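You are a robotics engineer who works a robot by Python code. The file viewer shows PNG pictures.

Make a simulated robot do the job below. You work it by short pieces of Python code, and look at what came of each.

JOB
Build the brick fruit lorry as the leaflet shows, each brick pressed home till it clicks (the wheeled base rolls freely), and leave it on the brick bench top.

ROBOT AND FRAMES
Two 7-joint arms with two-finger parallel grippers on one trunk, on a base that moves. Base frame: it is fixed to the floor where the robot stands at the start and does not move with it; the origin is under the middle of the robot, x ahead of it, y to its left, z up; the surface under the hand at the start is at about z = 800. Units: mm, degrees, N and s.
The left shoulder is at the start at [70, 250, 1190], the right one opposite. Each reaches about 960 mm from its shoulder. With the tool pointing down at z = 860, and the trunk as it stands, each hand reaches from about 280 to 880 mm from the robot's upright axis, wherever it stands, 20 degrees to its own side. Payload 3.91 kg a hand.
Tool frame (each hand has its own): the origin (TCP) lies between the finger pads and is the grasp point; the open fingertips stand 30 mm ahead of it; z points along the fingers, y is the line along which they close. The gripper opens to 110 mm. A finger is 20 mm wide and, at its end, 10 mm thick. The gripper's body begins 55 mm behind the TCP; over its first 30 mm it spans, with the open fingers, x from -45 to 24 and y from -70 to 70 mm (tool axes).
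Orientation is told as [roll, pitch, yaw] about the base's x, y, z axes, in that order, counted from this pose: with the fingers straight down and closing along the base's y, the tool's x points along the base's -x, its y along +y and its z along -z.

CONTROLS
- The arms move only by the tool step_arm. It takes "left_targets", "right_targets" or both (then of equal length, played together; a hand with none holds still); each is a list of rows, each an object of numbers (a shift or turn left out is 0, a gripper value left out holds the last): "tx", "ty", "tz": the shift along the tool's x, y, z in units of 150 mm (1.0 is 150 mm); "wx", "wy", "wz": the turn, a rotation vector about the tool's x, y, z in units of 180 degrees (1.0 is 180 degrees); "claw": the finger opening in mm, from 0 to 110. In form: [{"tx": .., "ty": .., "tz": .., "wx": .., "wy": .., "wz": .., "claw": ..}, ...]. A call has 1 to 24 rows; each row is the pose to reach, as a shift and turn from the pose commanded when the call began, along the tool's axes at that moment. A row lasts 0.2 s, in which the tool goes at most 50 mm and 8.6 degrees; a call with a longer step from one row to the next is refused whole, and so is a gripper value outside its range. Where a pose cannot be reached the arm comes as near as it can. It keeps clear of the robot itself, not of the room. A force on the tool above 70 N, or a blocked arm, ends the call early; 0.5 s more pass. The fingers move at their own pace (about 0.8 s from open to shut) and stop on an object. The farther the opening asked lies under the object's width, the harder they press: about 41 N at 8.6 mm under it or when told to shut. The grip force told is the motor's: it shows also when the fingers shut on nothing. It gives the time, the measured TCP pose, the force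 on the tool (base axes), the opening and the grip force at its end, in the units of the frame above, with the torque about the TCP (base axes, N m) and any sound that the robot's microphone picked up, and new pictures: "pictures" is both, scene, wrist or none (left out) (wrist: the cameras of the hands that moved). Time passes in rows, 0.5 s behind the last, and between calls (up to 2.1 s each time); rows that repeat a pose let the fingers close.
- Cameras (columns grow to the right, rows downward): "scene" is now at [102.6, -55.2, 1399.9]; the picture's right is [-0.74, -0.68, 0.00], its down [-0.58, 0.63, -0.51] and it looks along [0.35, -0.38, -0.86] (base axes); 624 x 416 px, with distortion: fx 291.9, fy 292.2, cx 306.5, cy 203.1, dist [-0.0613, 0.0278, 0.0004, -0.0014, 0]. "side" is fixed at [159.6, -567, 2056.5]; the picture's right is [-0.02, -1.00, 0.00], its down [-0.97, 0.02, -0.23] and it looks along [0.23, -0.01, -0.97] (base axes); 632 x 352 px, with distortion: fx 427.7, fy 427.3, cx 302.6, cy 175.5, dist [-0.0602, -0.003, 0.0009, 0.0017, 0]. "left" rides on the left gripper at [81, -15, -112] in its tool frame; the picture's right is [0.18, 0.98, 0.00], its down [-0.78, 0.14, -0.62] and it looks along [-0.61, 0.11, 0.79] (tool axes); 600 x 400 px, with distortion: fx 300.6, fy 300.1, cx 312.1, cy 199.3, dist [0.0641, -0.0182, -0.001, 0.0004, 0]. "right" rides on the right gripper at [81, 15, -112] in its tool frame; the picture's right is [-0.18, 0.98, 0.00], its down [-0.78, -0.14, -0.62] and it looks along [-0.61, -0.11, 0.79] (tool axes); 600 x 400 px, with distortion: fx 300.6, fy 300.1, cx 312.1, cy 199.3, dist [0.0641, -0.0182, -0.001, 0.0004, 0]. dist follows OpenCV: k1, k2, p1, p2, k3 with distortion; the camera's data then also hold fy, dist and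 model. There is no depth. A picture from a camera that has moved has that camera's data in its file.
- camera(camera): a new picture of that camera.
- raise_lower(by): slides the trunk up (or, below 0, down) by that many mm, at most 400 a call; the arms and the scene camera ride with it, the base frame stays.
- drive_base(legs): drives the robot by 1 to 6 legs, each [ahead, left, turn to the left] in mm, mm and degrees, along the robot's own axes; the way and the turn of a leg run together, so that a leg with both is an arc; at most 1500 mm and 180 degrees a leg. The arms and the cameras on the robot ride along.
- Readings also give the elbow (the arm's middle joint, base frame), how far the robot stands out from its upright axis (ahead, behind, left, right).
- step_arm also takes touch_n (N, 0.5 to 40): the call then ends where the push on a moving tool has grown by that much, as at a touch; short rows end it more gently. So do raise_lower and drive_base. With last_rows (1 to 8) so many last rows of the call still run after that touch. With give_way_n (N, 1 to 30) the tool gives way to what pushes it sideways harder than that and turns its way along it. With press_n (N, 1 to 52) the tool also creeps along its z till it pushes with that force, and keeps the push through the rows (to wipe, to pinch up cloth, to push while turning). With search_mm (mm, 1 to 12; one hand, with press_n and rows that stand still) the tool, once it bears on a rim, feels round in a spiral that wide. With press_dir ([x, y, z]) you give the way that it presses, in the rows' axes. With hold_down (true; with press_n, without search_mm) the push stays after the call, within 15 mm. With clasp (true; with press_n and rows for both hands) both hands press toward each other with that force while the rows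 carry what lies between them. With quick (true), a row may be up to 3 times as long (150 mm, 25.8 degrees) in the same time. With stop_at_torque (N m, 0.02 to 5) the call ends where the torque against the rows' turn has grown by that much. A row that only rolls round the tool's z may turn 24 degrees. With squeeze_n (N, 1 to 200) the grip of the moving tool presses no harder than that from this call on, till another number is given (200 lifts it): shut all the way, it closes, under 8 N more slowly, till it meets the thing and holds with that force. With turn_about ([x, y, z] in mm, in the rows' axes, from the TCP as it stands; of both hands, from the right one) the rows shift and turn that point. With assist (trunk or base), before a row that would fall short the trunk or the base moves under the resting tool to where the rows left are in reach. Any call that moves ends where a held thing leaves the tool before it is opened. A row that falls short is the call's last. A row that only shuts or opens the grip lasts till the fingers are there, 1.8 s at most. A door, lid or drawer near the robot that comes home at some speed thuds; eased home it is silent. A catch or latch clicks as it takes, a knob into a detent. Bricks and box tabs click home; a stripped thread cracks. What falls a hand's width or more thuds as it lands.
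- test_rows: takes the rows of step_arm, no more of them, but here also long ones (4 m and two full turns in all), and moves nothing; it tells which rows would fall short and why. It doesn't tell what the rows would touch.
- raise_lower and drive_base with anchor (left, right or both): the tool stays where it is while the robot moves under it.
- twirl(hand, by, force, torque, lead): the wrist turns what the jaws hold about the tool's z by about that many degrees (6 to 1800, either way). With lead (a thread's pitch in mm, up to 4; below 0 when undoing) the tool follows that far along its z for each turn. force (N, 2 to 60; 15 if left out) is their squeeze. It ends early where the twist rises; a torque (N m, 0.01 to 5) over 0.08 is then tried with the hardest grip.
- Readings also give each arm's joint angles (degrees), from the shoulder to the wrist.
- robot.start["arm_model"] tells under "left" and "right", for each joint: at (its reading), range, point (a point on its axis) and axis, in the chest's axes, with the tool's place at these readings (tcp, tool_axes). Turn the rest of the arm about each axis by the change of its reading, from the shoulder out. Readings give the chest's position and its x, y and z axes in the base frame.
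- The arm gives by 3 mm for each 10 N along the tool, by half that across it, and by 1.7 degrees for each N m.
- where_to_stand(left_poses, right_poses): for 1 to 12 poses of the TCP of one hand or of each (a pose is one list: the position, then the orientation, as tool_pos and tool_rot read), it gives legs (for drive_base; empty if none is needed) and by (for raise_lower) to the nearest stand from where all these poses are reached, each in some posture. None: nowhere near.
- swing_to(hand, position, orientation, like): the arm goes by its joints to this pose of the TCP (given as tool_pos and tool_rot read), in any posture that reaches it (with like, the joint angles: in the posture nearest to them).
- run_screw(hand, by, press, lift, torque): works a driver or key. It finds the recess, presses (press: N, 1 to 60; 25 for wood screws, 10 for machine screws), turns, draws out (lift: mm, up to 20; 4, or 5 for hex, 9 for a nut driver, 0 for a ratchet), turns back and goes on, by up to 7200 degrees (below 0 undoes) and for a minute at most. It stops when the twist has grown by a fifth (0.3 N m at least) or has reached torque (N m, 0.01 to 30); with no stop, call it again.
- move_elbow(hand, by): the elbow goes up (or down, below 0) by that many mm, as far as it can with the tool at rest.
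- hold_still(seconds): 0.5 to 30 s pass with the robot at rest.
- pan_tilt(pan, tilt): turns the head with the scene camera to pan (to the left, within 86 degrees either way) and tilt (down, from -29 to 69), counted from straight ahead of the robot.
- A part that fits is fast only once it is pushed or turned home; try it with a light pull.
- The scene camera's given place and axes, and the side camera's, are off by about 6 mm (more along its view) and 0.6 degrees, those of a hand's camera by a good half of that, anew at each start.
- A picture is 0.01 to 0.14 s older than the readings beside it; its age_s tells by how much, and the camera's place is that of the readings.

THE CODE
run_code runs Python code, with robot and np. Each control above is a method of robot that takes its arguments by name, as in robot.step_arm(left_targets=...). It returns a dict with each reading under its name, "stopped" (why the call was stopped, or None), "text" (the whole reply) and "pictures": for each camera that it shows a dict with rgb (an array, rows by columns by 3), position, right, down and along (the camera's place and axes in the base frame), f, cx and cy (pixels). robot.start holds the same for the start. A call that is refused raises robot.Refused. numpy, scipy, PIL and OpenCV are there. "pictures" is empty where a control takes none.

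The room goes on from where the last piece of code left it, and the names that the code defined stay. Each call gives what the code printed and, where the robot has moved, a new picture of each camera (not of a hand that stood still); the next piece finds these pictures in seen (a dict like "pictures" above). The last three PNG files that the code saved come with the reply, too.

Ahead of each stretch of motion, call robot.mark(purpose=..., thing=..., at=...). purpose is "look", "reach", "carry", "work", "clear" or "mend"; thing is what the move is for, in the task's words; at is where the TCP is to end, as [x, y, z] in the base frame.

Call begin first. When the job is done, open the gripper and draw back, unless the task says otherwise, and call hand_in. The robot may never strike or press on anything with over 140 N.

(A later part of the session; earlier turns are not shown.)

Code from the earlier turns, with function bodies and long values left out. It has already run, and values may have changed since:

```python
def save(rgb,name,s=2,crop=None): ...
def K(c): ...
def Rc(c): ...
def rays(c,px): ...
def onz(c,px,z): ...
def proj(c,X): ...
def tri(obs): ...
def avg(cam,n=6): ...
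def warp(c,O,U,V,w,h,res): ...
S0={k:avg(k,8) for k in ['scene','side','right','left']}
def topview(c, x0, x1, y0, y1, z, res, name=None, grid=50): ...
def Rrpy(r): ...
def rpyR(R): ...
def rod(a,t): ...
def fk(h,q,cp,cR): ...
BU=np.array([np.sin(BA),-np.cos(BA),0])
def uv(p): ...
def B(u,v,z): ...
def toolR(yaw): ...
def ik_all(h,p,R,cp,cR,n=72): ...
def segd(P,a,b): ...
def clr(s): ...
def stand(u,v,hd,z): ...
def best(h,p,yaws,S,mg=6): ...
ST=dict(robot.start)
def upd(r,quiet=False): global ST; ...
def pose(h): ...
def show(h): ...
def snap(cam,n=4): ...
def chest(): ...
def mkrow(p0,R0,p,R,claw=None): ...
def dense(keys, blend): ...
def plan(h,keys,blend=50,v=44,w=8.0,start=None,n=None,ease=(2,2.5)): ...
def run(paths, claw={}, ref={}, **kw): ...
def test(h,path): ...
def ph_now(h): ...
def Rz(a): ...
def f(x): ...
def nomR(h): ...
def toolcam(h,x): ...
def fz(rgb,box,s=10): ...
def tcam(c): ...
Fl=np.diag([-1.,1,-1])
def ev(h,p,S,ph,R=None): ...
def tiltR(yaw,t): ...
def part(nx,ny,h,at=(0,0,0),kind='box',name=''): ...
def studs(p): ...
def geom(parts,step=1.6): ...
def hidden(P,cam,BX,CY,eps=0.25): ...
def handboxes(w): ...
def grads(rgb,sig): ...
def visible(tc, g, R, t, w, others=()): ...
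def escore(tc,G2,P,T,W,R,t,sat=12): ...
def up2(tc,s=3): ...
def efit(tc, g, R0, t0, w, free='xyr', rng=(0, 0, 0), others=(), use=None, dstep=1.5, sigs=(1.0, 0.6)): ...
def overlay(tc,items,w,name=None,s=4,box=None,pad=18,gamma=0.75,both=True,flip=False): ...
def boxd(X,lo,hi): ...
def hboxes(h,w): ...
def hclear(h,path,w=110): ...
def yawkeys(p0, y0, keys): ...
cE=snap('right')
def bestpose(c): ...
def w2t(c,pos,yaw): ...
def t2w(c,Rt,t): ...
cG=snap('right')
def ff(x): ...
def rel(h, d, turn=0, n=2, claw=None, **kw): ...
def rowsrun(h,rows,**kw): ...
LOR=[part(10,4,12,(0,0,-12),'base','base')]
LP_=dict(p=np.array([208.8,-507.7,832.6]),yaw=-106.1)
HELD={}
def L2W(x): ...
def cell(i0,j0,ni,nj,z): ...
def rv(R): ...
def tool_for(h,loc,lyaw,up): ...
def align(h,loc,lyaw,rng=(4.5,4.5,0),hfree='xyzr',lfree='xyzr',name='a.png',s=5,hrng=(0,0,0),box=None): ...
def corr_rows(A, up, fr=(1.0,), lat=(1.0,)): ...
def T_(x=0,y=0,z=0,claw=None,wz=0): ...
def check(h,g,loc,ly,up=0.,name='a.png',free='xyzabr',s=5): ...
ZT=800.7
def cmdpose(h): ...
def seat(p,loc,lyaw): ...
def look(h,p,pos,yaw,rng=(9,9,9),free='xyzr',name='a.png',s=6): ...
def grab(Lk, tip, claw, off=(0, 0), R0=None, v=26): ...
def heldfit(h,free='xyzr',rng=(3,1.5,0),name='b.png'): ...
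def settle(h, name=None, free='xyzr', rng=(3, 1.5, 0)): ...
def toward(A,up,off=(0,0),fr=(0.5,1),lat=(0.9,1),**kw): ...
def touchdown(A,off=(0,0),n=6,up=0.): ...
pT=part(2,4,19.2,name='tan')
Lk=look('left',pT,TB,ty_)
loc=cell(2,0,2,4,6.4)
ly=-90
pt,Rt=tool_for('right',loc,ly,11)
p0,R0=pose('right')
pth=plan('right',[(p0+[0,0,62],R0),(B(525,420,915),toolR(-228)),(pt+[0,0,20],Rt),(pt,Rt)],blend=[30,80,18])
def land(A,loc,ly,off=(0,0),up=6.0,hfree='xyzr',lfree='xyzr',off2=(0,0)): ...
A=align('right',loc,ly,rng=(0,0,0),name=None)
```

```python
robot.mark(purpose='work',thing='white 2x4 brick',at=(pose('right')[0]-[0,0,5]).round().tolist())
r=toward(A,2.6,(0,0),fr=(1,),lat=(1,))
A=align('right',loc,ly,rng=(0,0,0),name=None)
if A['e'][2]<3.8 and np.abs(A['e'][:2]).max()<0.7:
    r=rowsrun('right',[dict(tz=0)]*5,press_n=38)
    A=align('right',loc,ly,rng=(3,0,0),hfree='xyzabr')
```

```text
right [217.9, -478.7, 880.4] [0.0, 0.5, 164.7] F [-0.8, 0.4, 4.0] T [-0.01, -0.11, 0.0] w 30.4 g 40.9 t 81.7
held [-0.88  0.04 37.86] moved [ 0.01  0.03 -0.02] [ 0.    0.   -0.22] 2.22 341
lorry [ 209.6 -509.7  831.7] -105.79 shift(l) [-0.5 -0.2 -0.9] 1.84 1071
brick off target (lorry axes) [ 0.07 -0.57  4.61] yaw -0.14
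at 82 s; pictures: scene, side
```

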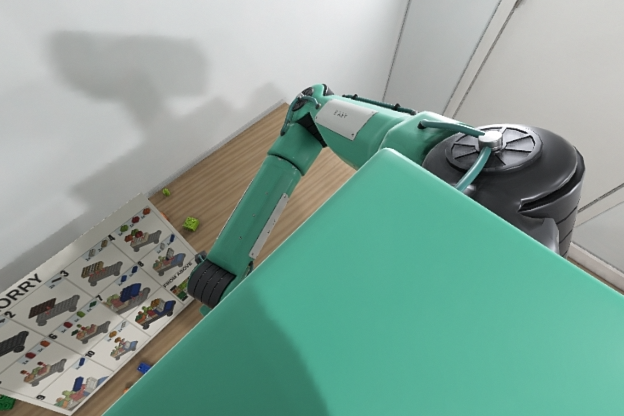

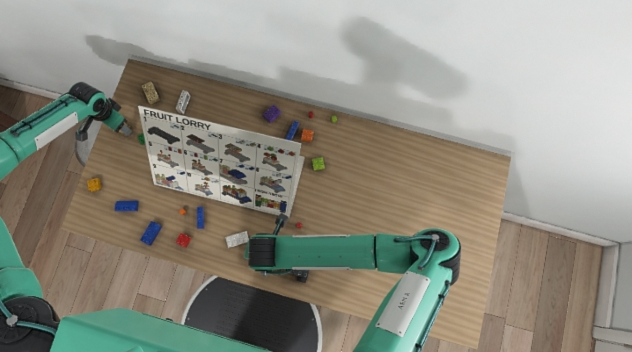

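```python
def nudge(A,dx,dy,dz=0,n=2):
    d=A['Rl']@np.array([dx,dy,dz]);return rel(A['h'],d,n=n)
r=nudge(A,0,0.8)
A=align('right',loc,ly,rng=(0,0,0),name=None)
```

```text
right [218.0, -478.3, 880.4] [0.0, 0.5, 164.7] F [-0.5, 0.6, 4.2] T [0.01, -0.11, 0.02] w 30.4 g 40.7 t 82.4
held [-0.86  0.04 37.83] moved [ 0.02 -0.   -0.02] [ 0.    0.   -0.22] 2.21 341
lorry [ 209.7 -509.3  831.7] -105.79 shift(l) [-0.4 -0.  -0.9] 1.83 1071
brick off target (lorry axes) [ 0.08 -0.57  4.6 ] yaw -0.14
at 82 s; pictures: scene, side
```

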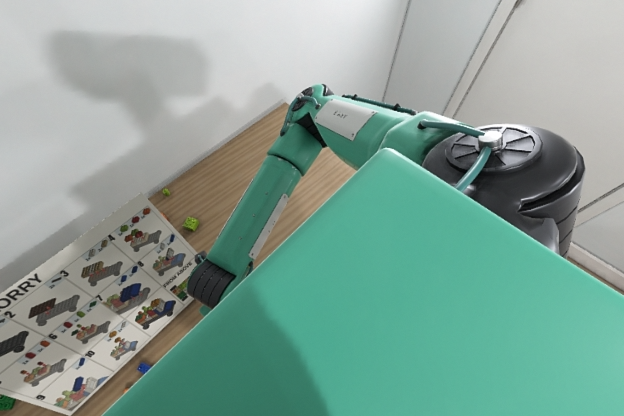

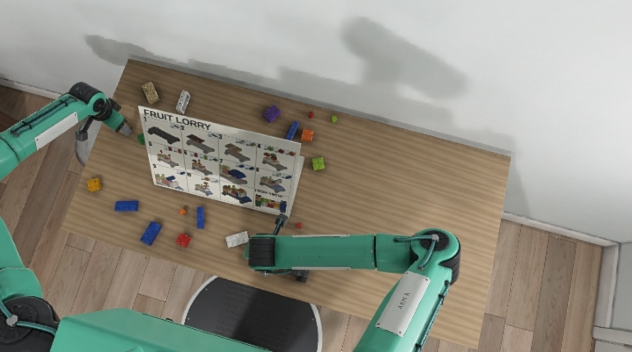

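```python
r=nudge(A,0,1.2,-0.3)
A=align('right',loc,ly,rng=(0,0,0),name=None)
```

```text
right [219.0, -479.0, 879.9] [0.1, 0.0, 164.7] F [-1.6, 0.6, 2.7] T [0.02, 0.01, 0.01] w 30.4 g 40.9 t 83.0
held [-9.200e-01  2.000e-02  3.792e+01] moved [-0.06 -0.02  0.08] [ 0.    0.   -0.24] 2.23 341
lorry [ 209.9 -509.9  831.9] -105.85 shift(l) [ 0.6  0.3 -0.7] 1.83 1059
brick off target (lorry axes) [0.06 0.18 3.78] yaw -0.07
at 83 s; pictures: scene, side
```

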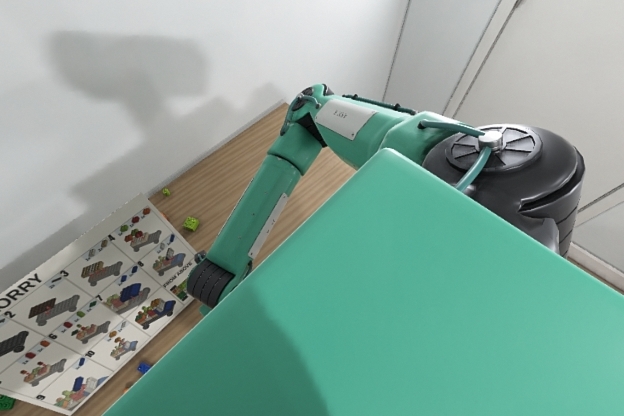

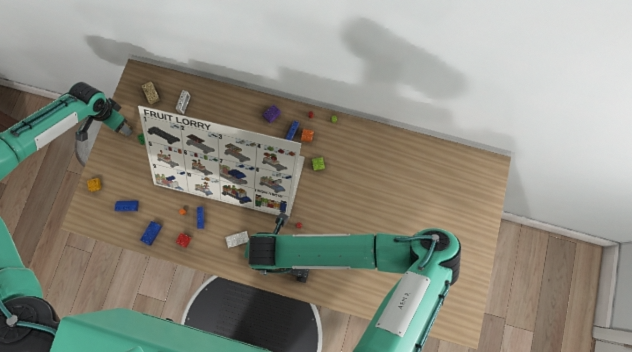

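```python
r=rowsrun('right',[dict(tz=0)]*5,press_n=38)
A=align('right',loc,ly,rng=(3,0,0),hfree='xyzabr')
```

```text
['heard: click']
right [219.1, -476.5, 876.2] [-0.3, 0.3, 164.6] F [-2.7, 0.4, 36.7] T [0.02, 0.12, -0.11] w 30.4 g 40.5 t 84.2
held [-1.21 -0.   38.1 ] moved [-0.29 -0.02  0.19] [-0.08 -0.27 -0.4 ] 2.2 341
lorry [ 210.1 -507.5  831.3] -105.8 shift(l) [-2.4 -0.5 -1.3] 1.84 1025
brick off target (lorry axes) [ 0.   -0.03  0.27] yaw -0.05
at 84 s; pictures: scene, right, side, a.png
```

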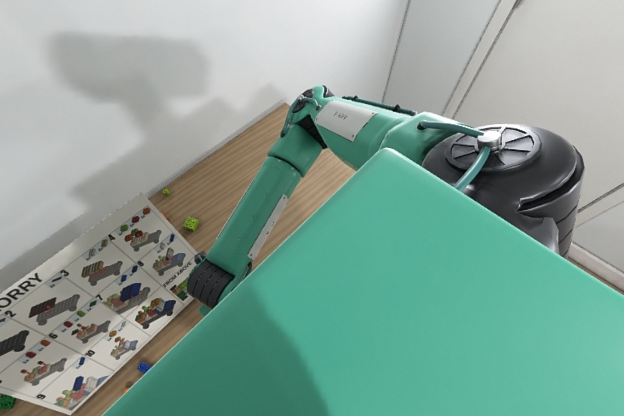

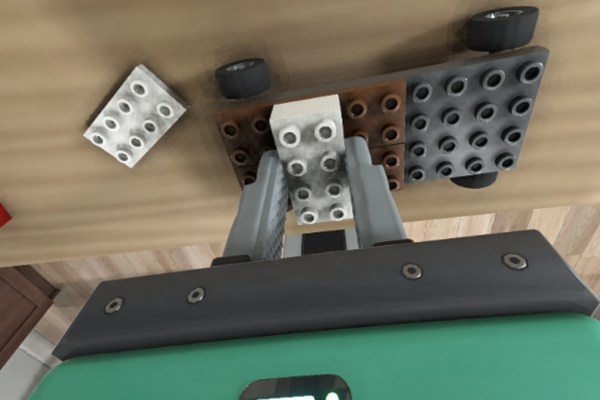

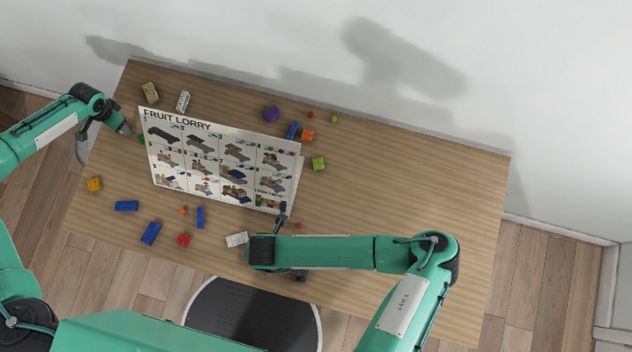

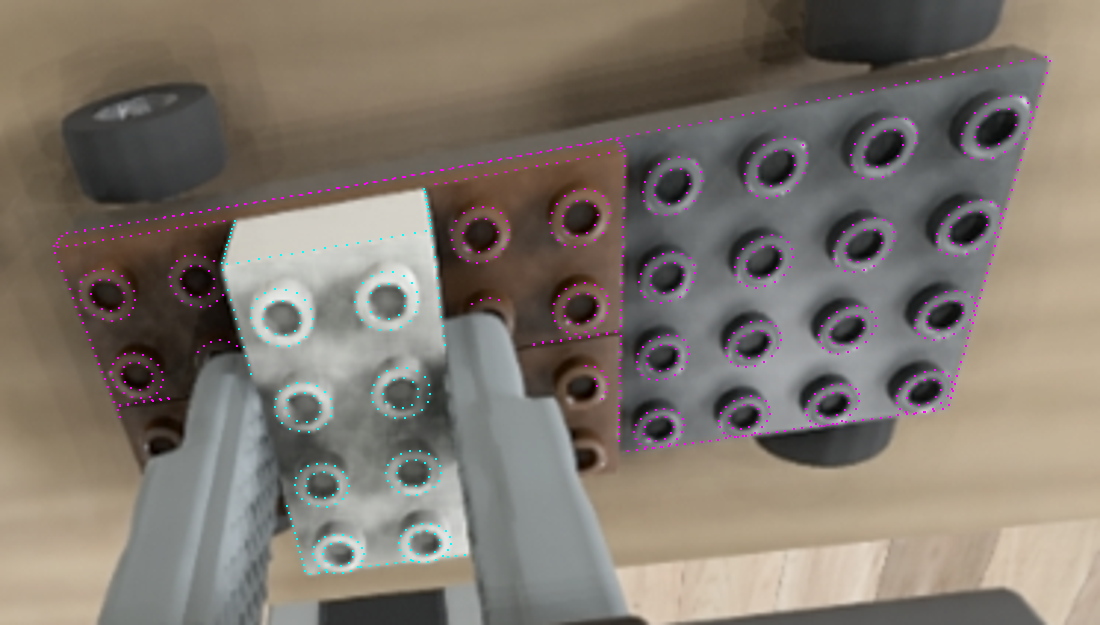

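```python
def release(h,claw,thing,loc=None,ly=None):
    F=ST[h+'_contact_force'][2];d=0.3*F+(1.5 if h=='right' else 0.5) if F>4 else 0
    p,R=pose(h);robot.mark(purpose='clear',thing=thing,at=(p+[0,0,40]).round().tolist())
    u=R.T@np.array([0,0,d])
    r=rowsrun(h,([T_(*u)] if d else [])+[T_(*u,claw)])
    if loc is not None: seat(HELD[h]['p'],loc,ly)
def est(c,p,pos,yaw,rng=(9,9,15),name=None):
    tc=tcam(c);g=geom([p]);R,t,scv,n=efit(tc,g,*w2t(c,[pos[0],pos[1],ZT],yaw),c['w'],'xyr',rng=rng);pw,yw=t2w(c,R,t)
    print(p['name'],pw.round(1),uv(pw).round(),round(yw,1),round(scv,2),n)
    if name: overlay(tc,[(g,R,t)],c['w'],name,s=5,both=False,pad=15)
    return pw,yw
release('right',46,'white 2x4 brick',loc,ly)
p22=lambda n:part(2,2,19.2,name=n)
LIME,lyw=est(cG,p22('lime'),[490,-620],95,name='a.png')
ORA,oyw=est(cE,p22('orange'),[580,-590],85,name='b.png')
p0,R0=pose('right')
pth=plan('right',[(p0+[0,0,48],R0),(B(530,430,925),toolR(-228)),(B(515,600,905),toolR(lyw-360)),(np.r_[LIME[:2],880]+18*BU,toolR(lyw-360))],blend=[25,70,40])
hclear('right',pth,50);hclear('right',[(np.r_[LIME[:2],838],toolR(lyw))],50)
for z,du in((880,18),(838,0)): print([ev('right',np.r_[LIME[:2],z]+du*BU,chest(),ph,toolR(lyw)) for ph in(60,90,120)])
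```

```text
right [219.0, -477.3, 875.6] [0.0, 0.2, 165.0] F [0.0, -0.9, 0.1] T [-0.03, -0.01, -0.01] w 46.4 g 0.1 t 85.1
lime [ 490.1 -620.3  800.7] [460. 643.] 97.7 1.86 182
orange [ 579.6 -590.2  800.7] [406. 720.] 76.5 2.03 247
leaflet 24 at 12 / 13 wall 121
leaflet 8 at 0 / 1 wall 121
[(71, 19), (71, 46), (71, 29)]
[(66, 19), (67, 42), (67, 34)]
at 85 s; pictures: scene, right, side, a.png, b.png
```

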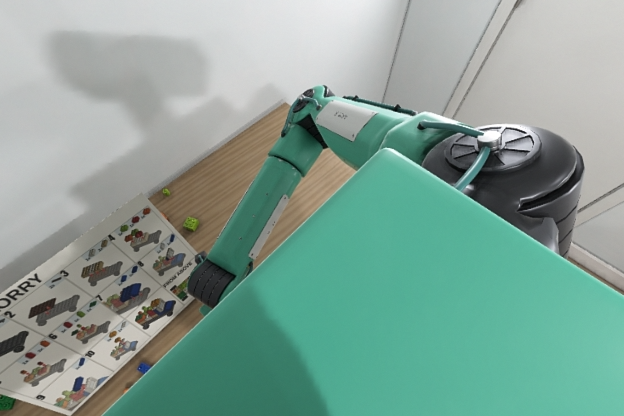

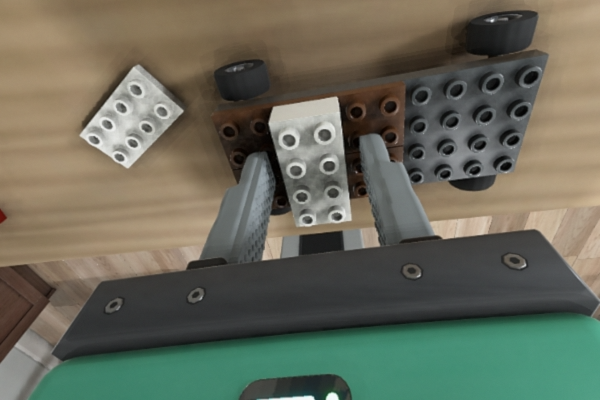

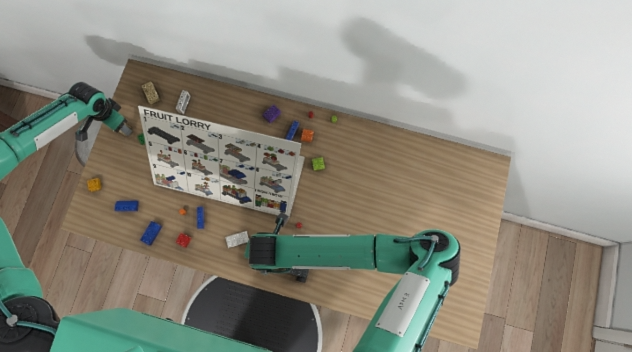

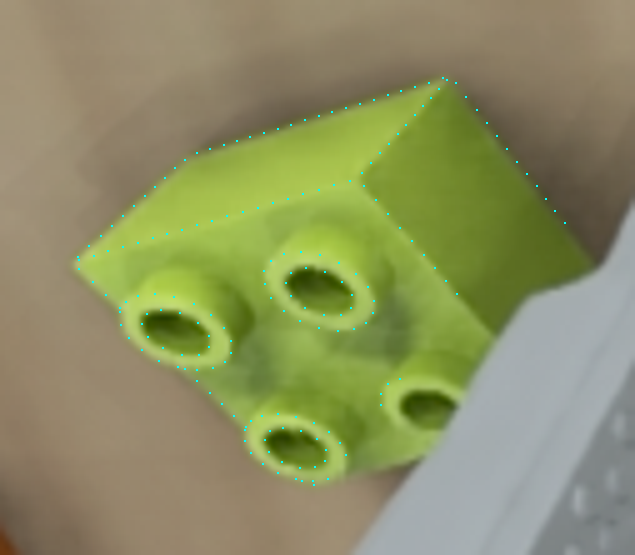

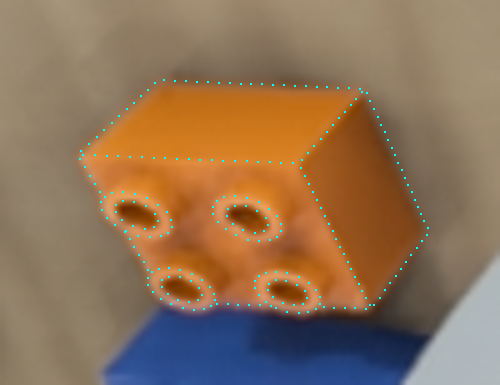

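```python
def R0t(t): return rod(np.array([0,1.,0]),np.radians(-t))@Fl
def hov(pos,R,tip,up,du=0):
    return np.r_[pos[:2],ZT+tip]-30*R[:,2]+[0,0,up]+du*BU
Rg=tiltR(lyw,-8)
pth=plan('right',[(p0+[0,0,48],R0),(B(530,430,925),tiltR(-228,-3)),(B(510,590,905),Rg),(hov(LIME,Rg,9,42,10),Rg)],blend=[25,70,40])
hclear('right',pth,50);hclear('right',[(hov(LIME,Rg,9,0),Rg)],50)
robot.mark(purpose='reach',thing='lime 2x2 brick',at=hov(LIME,Rg,9,0).round().tolist())
r=run({'right':pth},claw={'right':[46,46,52]})
print(ph_now('right'))
Lk=look('right',p22('lime'),LIME,lyw,rng=(4.5,4.5,3))
save(snap('scene')['rgb'],'b.png',4,(90,90,290,290))
```

```text
leaflet 28 at 7 / 13 wall 115
leaflet 43 at 0 / 1 wall 115
["right joints allow a turn about the tool's z of: [60.0, -280.0]"]
right [486.7, -637.1, 884.2] [-0.1, -8.1, 97.7] F [-0.8, -0.2, -0.3] w 52.3 g 0.0 q [62.1, 26.3, -89.5, 75.0, -104.4, 68.7, 115.4] el [187.4, -847.4, 1192.2] chest [-67.5, -346.9, 1365.2] t 88.1
(np.float64(95.0), 97)
brick in tool [-4.37 -4.66 85.86] world [ 489.5 -620.8  799.7] 97.79 score 2.06 259
at 88 s; pictures: scene, right, side, a.png, b.png
```

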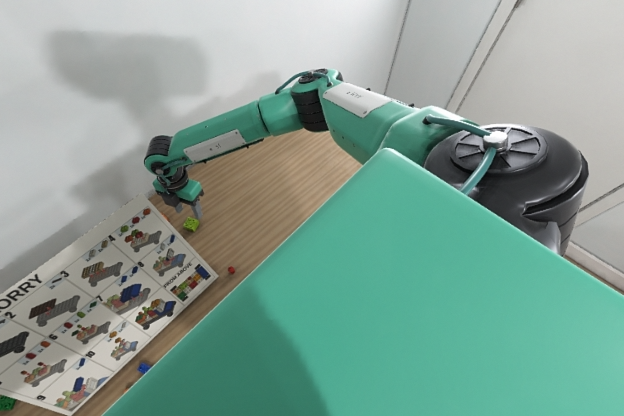

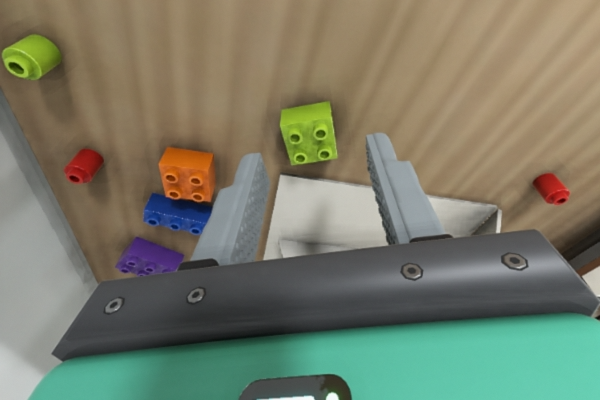

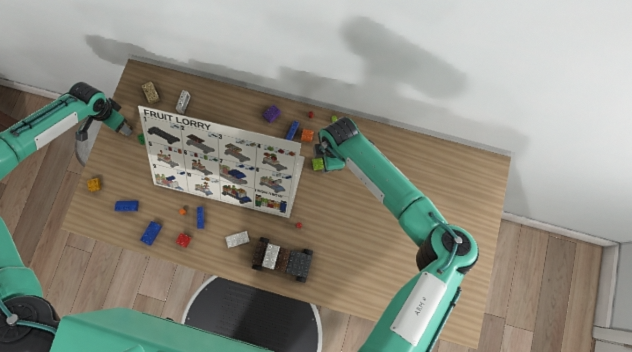

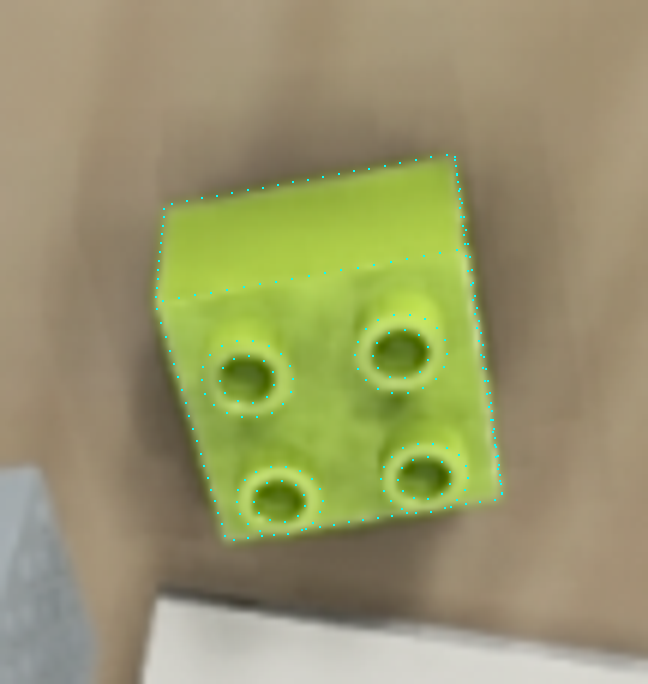

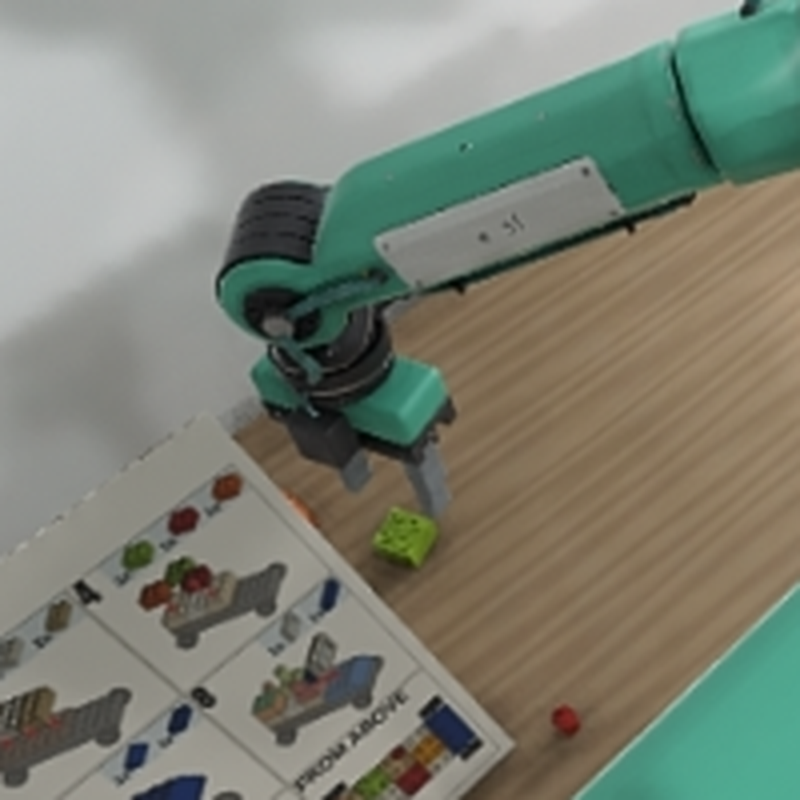

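```python
cFar=Lk['c']
r=grab(Lk,9,18,R0=R0t(-8));settle('right')
LP_['p'][:2]+=[-2,0]
loc=cell(0,0,2,4,6.4);ly=0
pt,Rt=tool_for('left',loc+[-7,0,0],ly,12);print(pt,rpyR(Rt),uv(pt))
p0,R0=pose('left')
pth=plan('left',[(p0+[0,0,62],R0),(B(-90,370,905),toolR(-60)),(pt+[0,0,14]-25*BU,Rt),(pt,Rt)],blend=[30,110,18],v=48);hclear('left',pth,64)
robot.mark(purpose='carry',thing='tan 2x4 brick',at=(pt-[0,0,12]+7*BU).round().tolist())
r=run({'left':pth})
A=align('left',loc,ly,rng=(6,6,0))
```

```text
leaflet 41 at 1 / 4 wall 115
right [490.2, -625.0, 836.3] [-0.1, -8.0, 97.8] F [-0.1, 0.6, 0.8] T [-0.01, 0.0, 0.03] w 30.2 g 41.1 t 89.7
held [-0.49 -0.05 37.84] moved [-1.75 -0.05 -1.08] [-0.1   0.01 -0.09] 2.01 192
[ 227.53922792 -439.14935642  887.47873315] [ 9.91609797e-02 -6.75438820e-02 -1.05836419e+02] [358.82558511 340.39749846]
leaflet 57 at 3 / 17 wall 168
["left joints allow a turn about the tool's z of: [220.0, -230.0]"]
left [228.4, -439.3, 886.4] [0.2, 0.1, -105.8] F [0.8, 0.0, -0.4] w 62.5 g 40.8 q [52.4, 18.7, -102.5, 114.5, 46.8, -84.9, 12.7] el [387.9, -108.6, 1125.6] chest [-68.4, -348.7, 1363.1] t 94.1
held [ 0.19 -0.12 36.19] moved [ 0.2   0.01 -0.29] [ 0.   -0.    0.13] 2.26 379
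lorry [ 208.2 -505.9  832.4] -106.06 shift(l) [-1.6 -0.4 -0.2] 2.34 299
brick off target (lorry axes) [-5.77  1.39 11.15] yaw 0.19
at 94 s; pictures: scene, right, left, side, a.png
```

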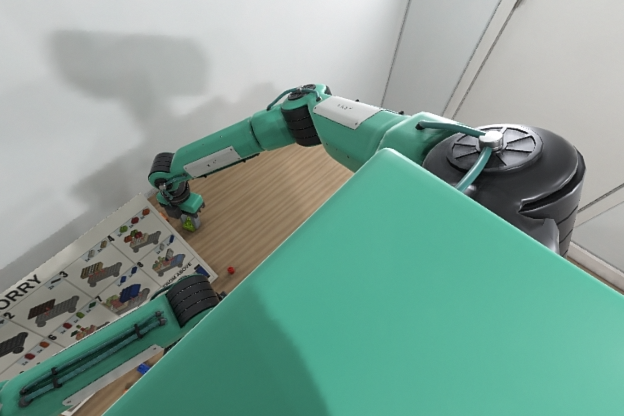

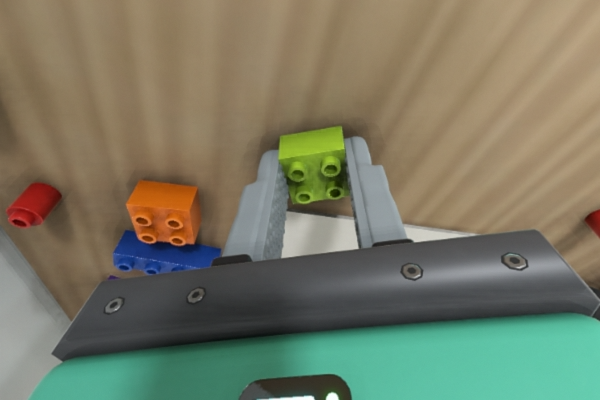

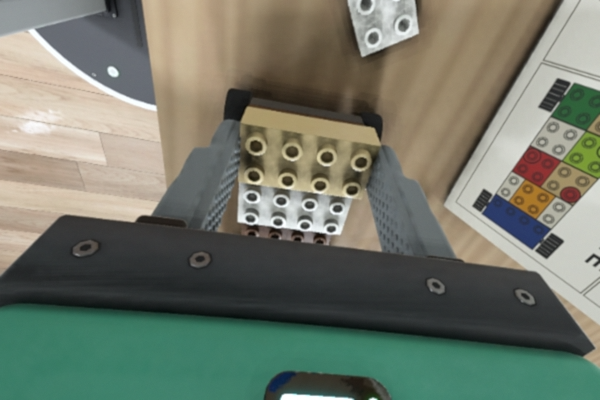

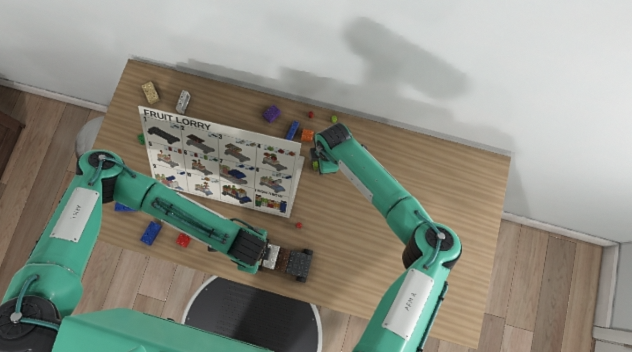

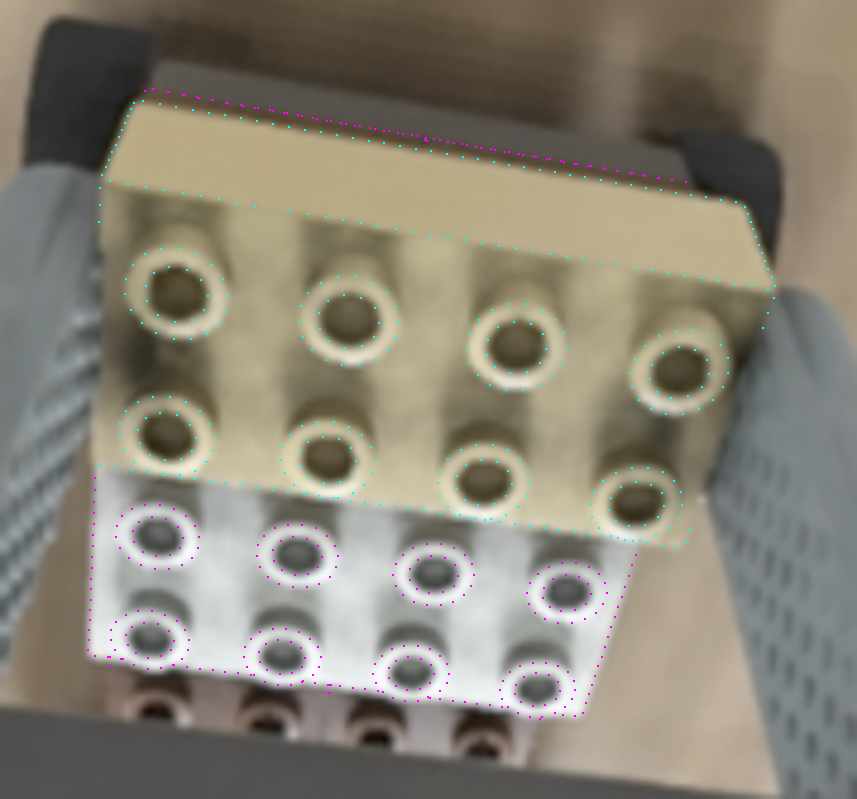

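```python
def sink(A,up=2.2,off=(0,0)):
    return toward(A,up,off,fr=(0.1,0.45,0.8,1),lat=(1,1,1,1))
r=toward(A,5.8,(0,0))
A=align('left',loc,ly,rng=(0,0,0),name=None)
r=sink(A,off=(0.2,0))
A=align('left',loc,ly,rng=(0,0,0))
```

```text
left [225.7, -443.9, 880.8] [0.2, 0.1, -105.8] F [1.0, 0.6, 0.4] T [-0.02, 0.04, 0.0] w 62.5 g 41.1 t 95.6
held [ 0.23 -0.13 36.09] moved [ 0.05 -0.01 -0.1 ] [ 0.   -0.    0.17] 2.28 379
lorry [ 208.7 -506.1  832.3] -106.01 shift(l) [ 0.1  0.6 -0.3] 2.11 384
brick off target (lorry axes) [-1.27 -0.65  5.25] yaw 0.13
left [225.7, -444.7, 880.1] [0.0, 0.1, -106.4] F [-0.2, 1.6, 1.2] T [-0.02, 0.0, 0.01] w 62.5 g 41.1 t 96.6
held [ 0.27 -0.12 36.08] moved [ 0.03  0.01 -0.01] [ 0.   -0.    0.15] 2.3 379
lorry [ 207.9 -505.6  832.9] -106.29 shift(l) [-0.2 -1.   0.3] 2.15 411
brick off target (lorry axes) [-0.14  0.16  3.59] yaw -0.17
at 97 s; pictures: scene, left, side, a.png
```

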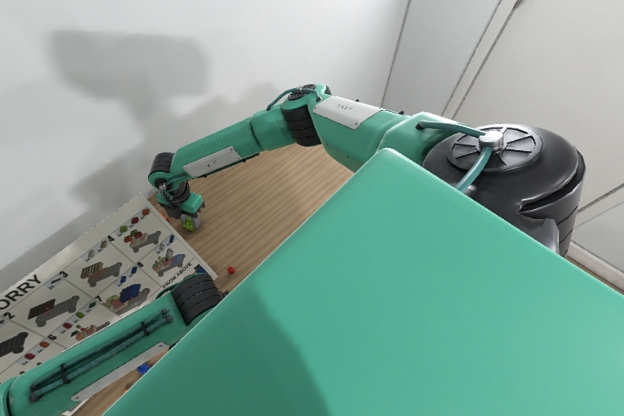

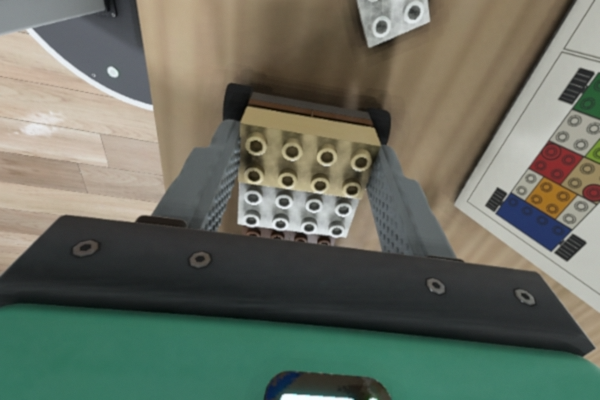

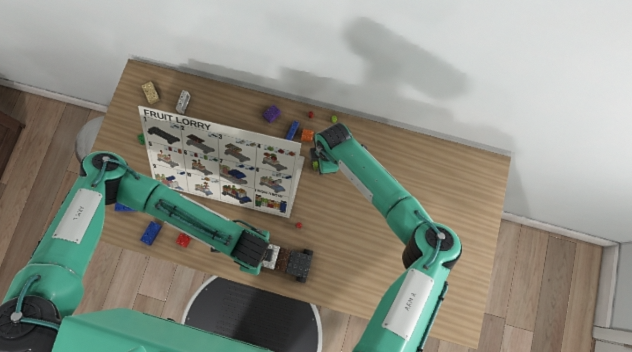

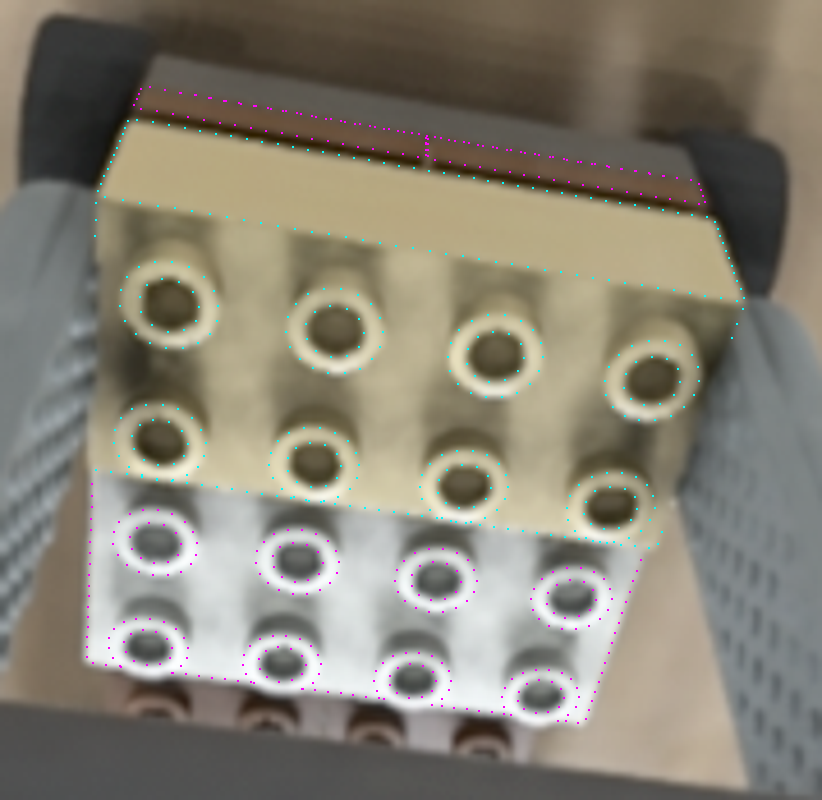

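```python
def press(A,F,thing,n=5,hfree='xyzabr',name='a.png',**kw):
    h=A['h'];robot.mark(purpose='work',thing=thing,at=(pose(h)[0]-[0,0,3]).round().tolist())
    dn=-A['Rl'][:,2]
    if dn[2]<0.9995: kw['press_dir']=[float(x) for x in dn]
    r=rowsrun(h,[dict(tz=0)]*n,press_n=F,**kw)
    A2=align(h,loc,ly,rng=(3,0,0),hfree=hfree,name=name);A2['click']='click' in r['text'];return A2
A=press(A,38,'tan 2x4 brick')
```

```text
['heard: click']
left [225.0, -446.8, 874.4] [0.3, -0.3, -106.4] F [0.7, 0.1, 38.1] T [0.05, 0.13, 0.05] w 62.5 g 41.3 t 98.0
held [ 0.29 -0.15 36.45] moved [ 0.02 -0.03  0.37] [0.18 0.55 0.21] 2.31 379
lorry [ 207.4 -508.4  832.1] -106.47 shift(l) [ 2.9  0.3 -0.5] 2.01 304
brick off target (lorry axes) [ 0.08  0.07 -0.57] yaw -0.03
at 98 s; pictures: scene, left, side, a.png
```

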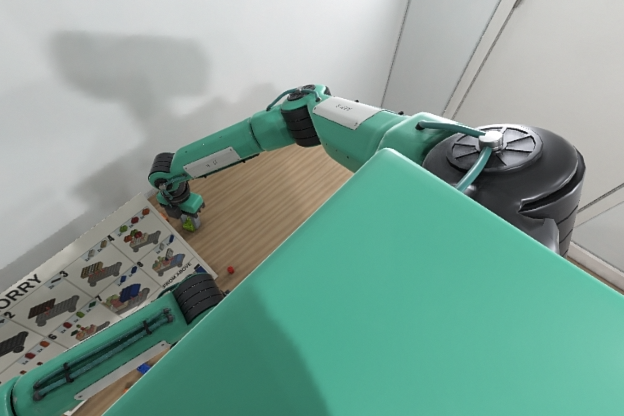

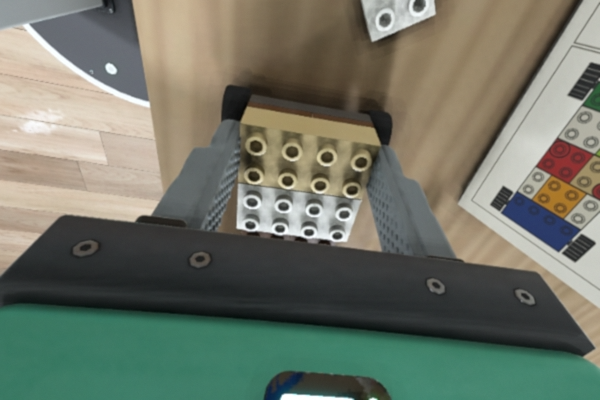

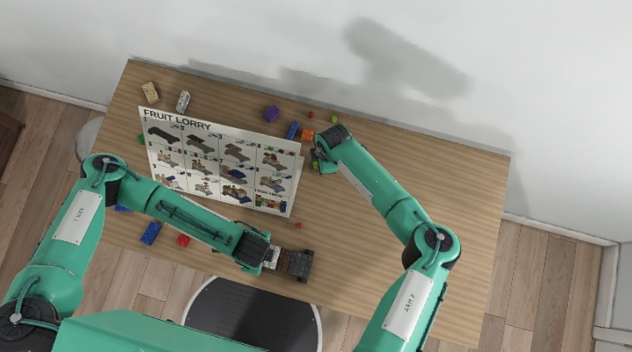

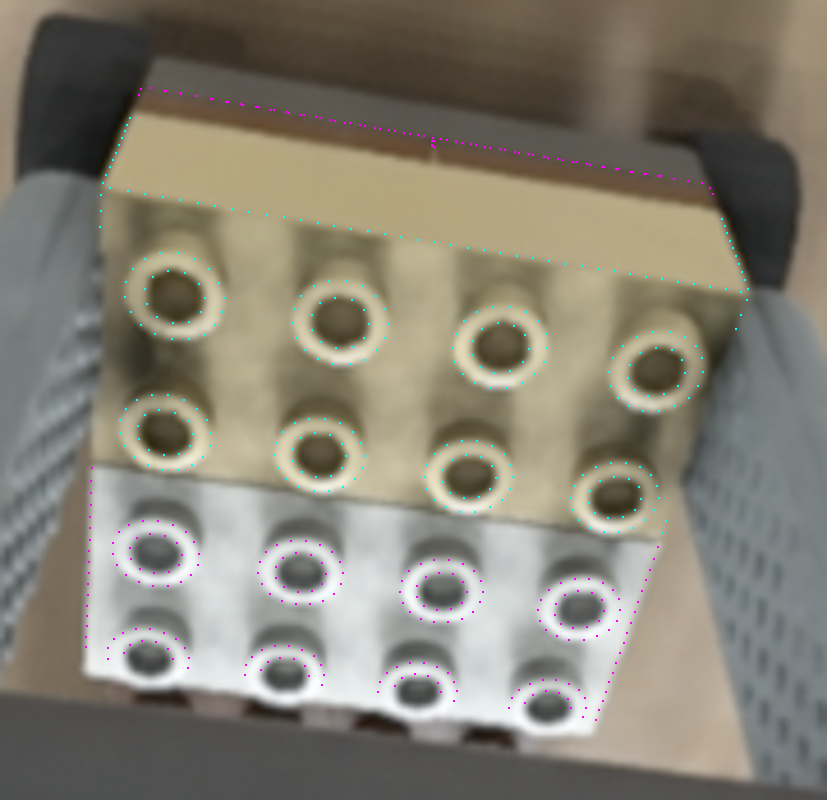

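```python
release('left',80,'tan 2x4 brick',loc,ly)
cL0=dict(S0['left'],hand='left',tp=np.array(robot.start['left_tool_pos']),tR=Rrpy(robot.start['left_tool_rot']),w=110)
TA,tay=est(cL0,pT,[728,-100],-65,rng=(9,9,9))
pWin=part(1,4,38.4,name='window')
WIN,wiy=est(cL0,pWin,[698,-205],-110,rng=(9,9,9),name='b.png')
p0,R0=pose('left');Rg=toolR(tay)
pth=plan('left',[(p0+[0,0,48],R0),(B(-130,380,920),toolR(-75)),(hov(TA,Rg,8,50),Rg)],blend=[25,130],v=48)
hclear('left',pth,84);hclear('left',[(hov(TA,Rg,8,0),Rg)],84)
print([ev('left',hov(TA,Rg,8,0),chest(),ph,Rg) for ph in(60,90,120)]);test('left',pth+[(hov(TA,Rg,8,0),Rg)])
```

```text
left [227.1, -446.1, 873.0] [0.1, 0.0, -106.3] F [-0.5, -0.3, -0.1] T [0.04, -0.02, 0.01] w 80.5 g 0.0 t 98.9
tan [733.1 -97.4 800.7] [-110.  731.] -65.4 1.45 439
window [ 693.7 -205.1  800.7] [  5. 723.] -107.8 1.78 330
leaflet 41 at 15 / 20 wall 24
leaflet 124 at 0 / 1 wall 24
[(109, 31), (106, 31), (97, 31)]
every row is in reach
at 99 s; pictures: scene, left, side, b.png
```

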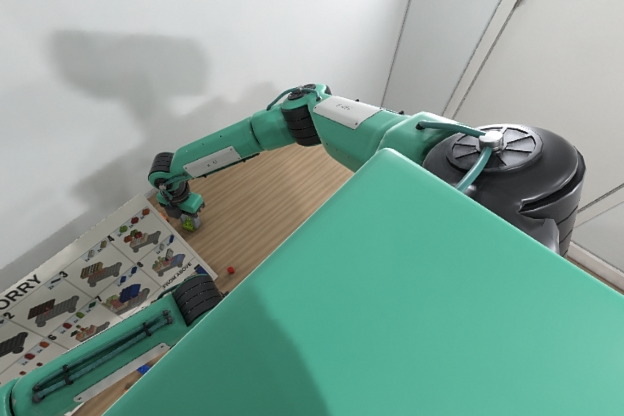

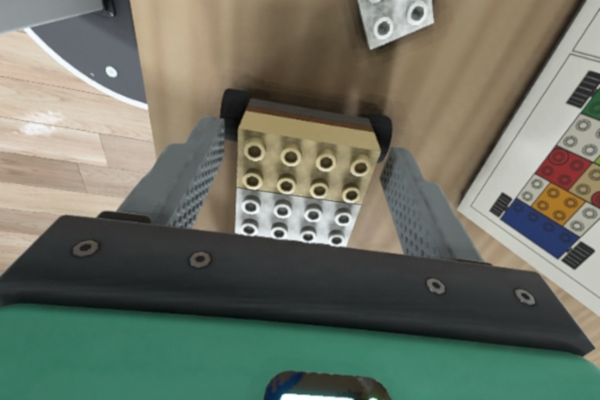

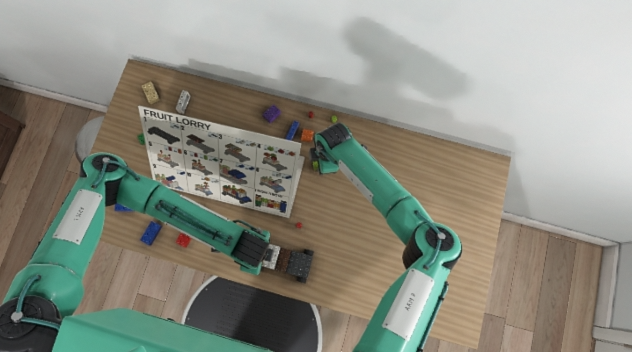

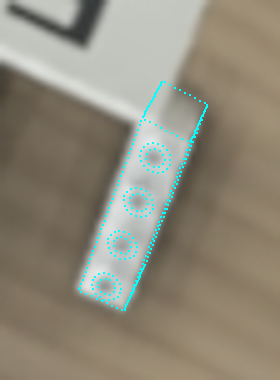

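```python
robot.mark(purpose='reach',thing='second tan 2x4 brick',at=hov(TA,Rg,8,0).round().tolist())
r=run({'left':pth},claw={'left':[80,80,84]});print(ph_now('left'))
Lk=look('left',pT,TA,tay,rng=(7.5,7.5,3))
cWin=Lk['c']
```

```text
["left joints allow a turn about the tool's z of: [130.0, -210.0]"]
left [730.2, -97.1, 888.5] [-0.2, 0.0, -65.6] F [0.1, 0.4, -0.2] w 84.4 g 0.0 q [64.9, 40.5, -88.4, 47.8, 85.6, -66.2, -41.2] el [408.8, 26.8, 1230.8] chest [-66.5, -347.6, 1366.1] t 103.9
(np.float64(83.0), 133)
brick in tool [ 0.19  4.18 87.37] world [734.1 -94.2 800.7] -64.76 score 2.11 409
at 104 s; pictures: scene, left, side, a.png
```

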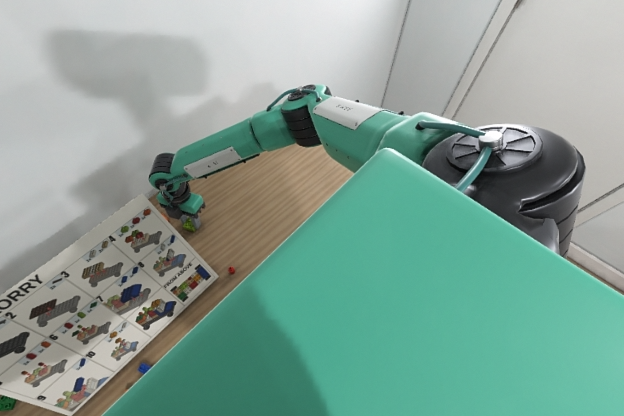

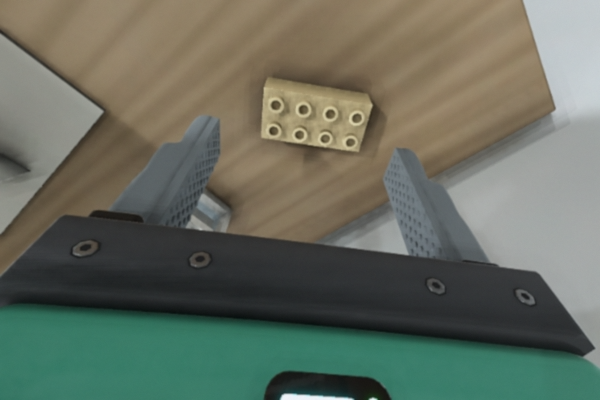

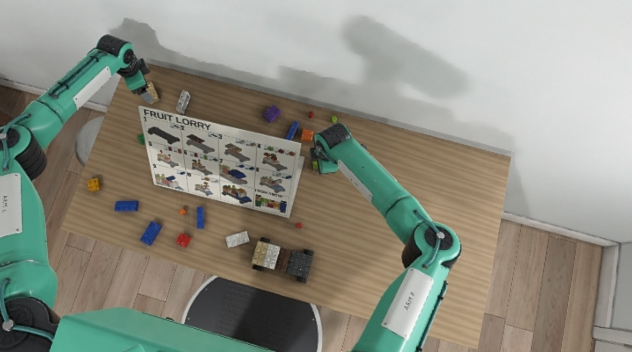

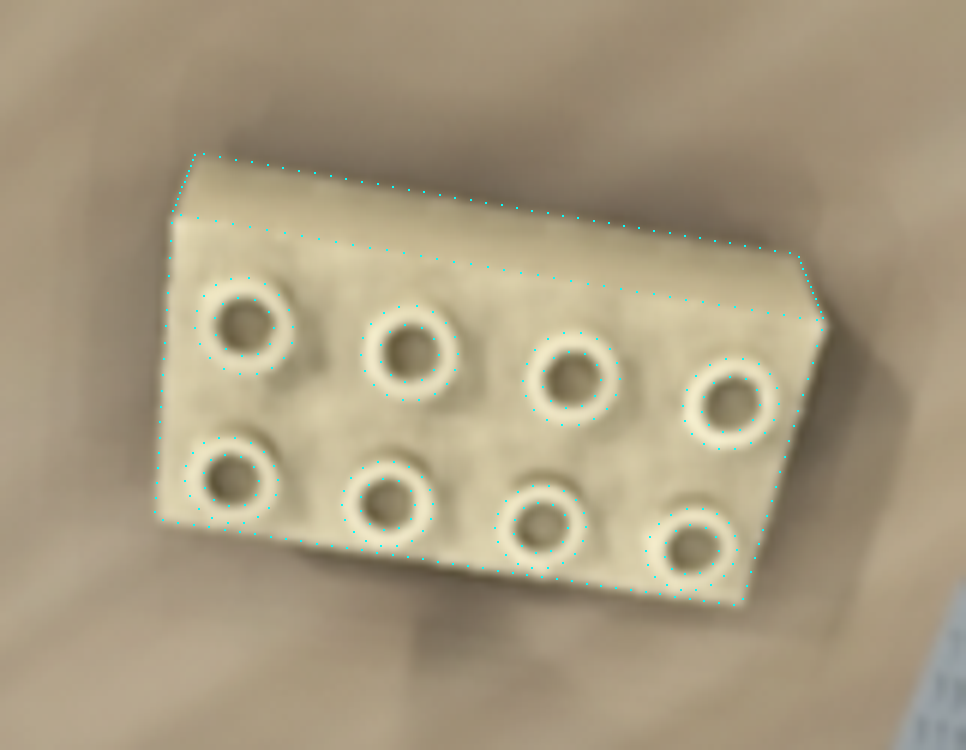

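```python
def lclear(h,path,w,held=True):
    gl=geom(LOR,3);X=gl['P']@Rz(LP_['yaw']).T+LP_['p'];out=[]
    pp=[]
    for (a,Ra),(b,Rb_) in zip(path[:-1],path[1:]): pp+=[(a+(b-a)*t,Ra if t<.5 else Rb_) for t in(0,.33,.66)]
    pp.append(path[-1])
    for p,R in pp:
        Y=(X-p)@R;d=min(boxd(Y,lo,hi).min() for lo,hi in hboxes(h,w));e=99
        if held:
            H=HELD[h];q=H['p'];e=boxd((Y-H['t'])@H['R'],(-q['nx']*8,-q['ny']*8,0),(q['nx']*8,q['ny']*8,q['h'])).min()
        out.append((d,e))
    out=np.array(out);print('lorry clearance hand',out[:,0].min().round(1),'brick',out[:,1].min().round(1),'at',out[:,1].argmin(),'/',len(out))
r=grab(Lk,8,50);settle('left')
loc=cell(4,0,2,4,6.4);ly=0
pt,Rt=tool_for('left',loc+[7,0,0],ly,12)
p0,R0=pose('left')
pth=plan('left',[(p0+[0,0,62]-10*BU,R0),(B(-130,370,915),toolR(-78)),(pt+[0,0,36]+3*BU,Rt),(pt,Rt)],blend=[30,130,18],v=48);hclear('left',pth,64);lclear('left',pth,64)
robot.mark(purpose='carry',thing='second tan 2x4 brick',at=(pt-[0,0,12]-7*BU).round().tolist())
```

```text
leaflet 120 at 0 / 4 wall 24
left [733.8, -94.2, 836.7] [-0.2, 0.1, -64.4] F [0.9, -0.8, 0.3] T [0.01, -0.01, 0.02] w 62.2 g 40.8 t 105.6
held [-1.52 -0.11 36.82] moved [-1.52 -0.11 -1.18] [-0.1  -0.03  0.27] 1.95 379
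leaflet 48 at 4 / 22 wall 24
lorry clearance hand 11.5 brick 7.1 at 63 / 64
at 106 s; pictures: scene, left, side
```

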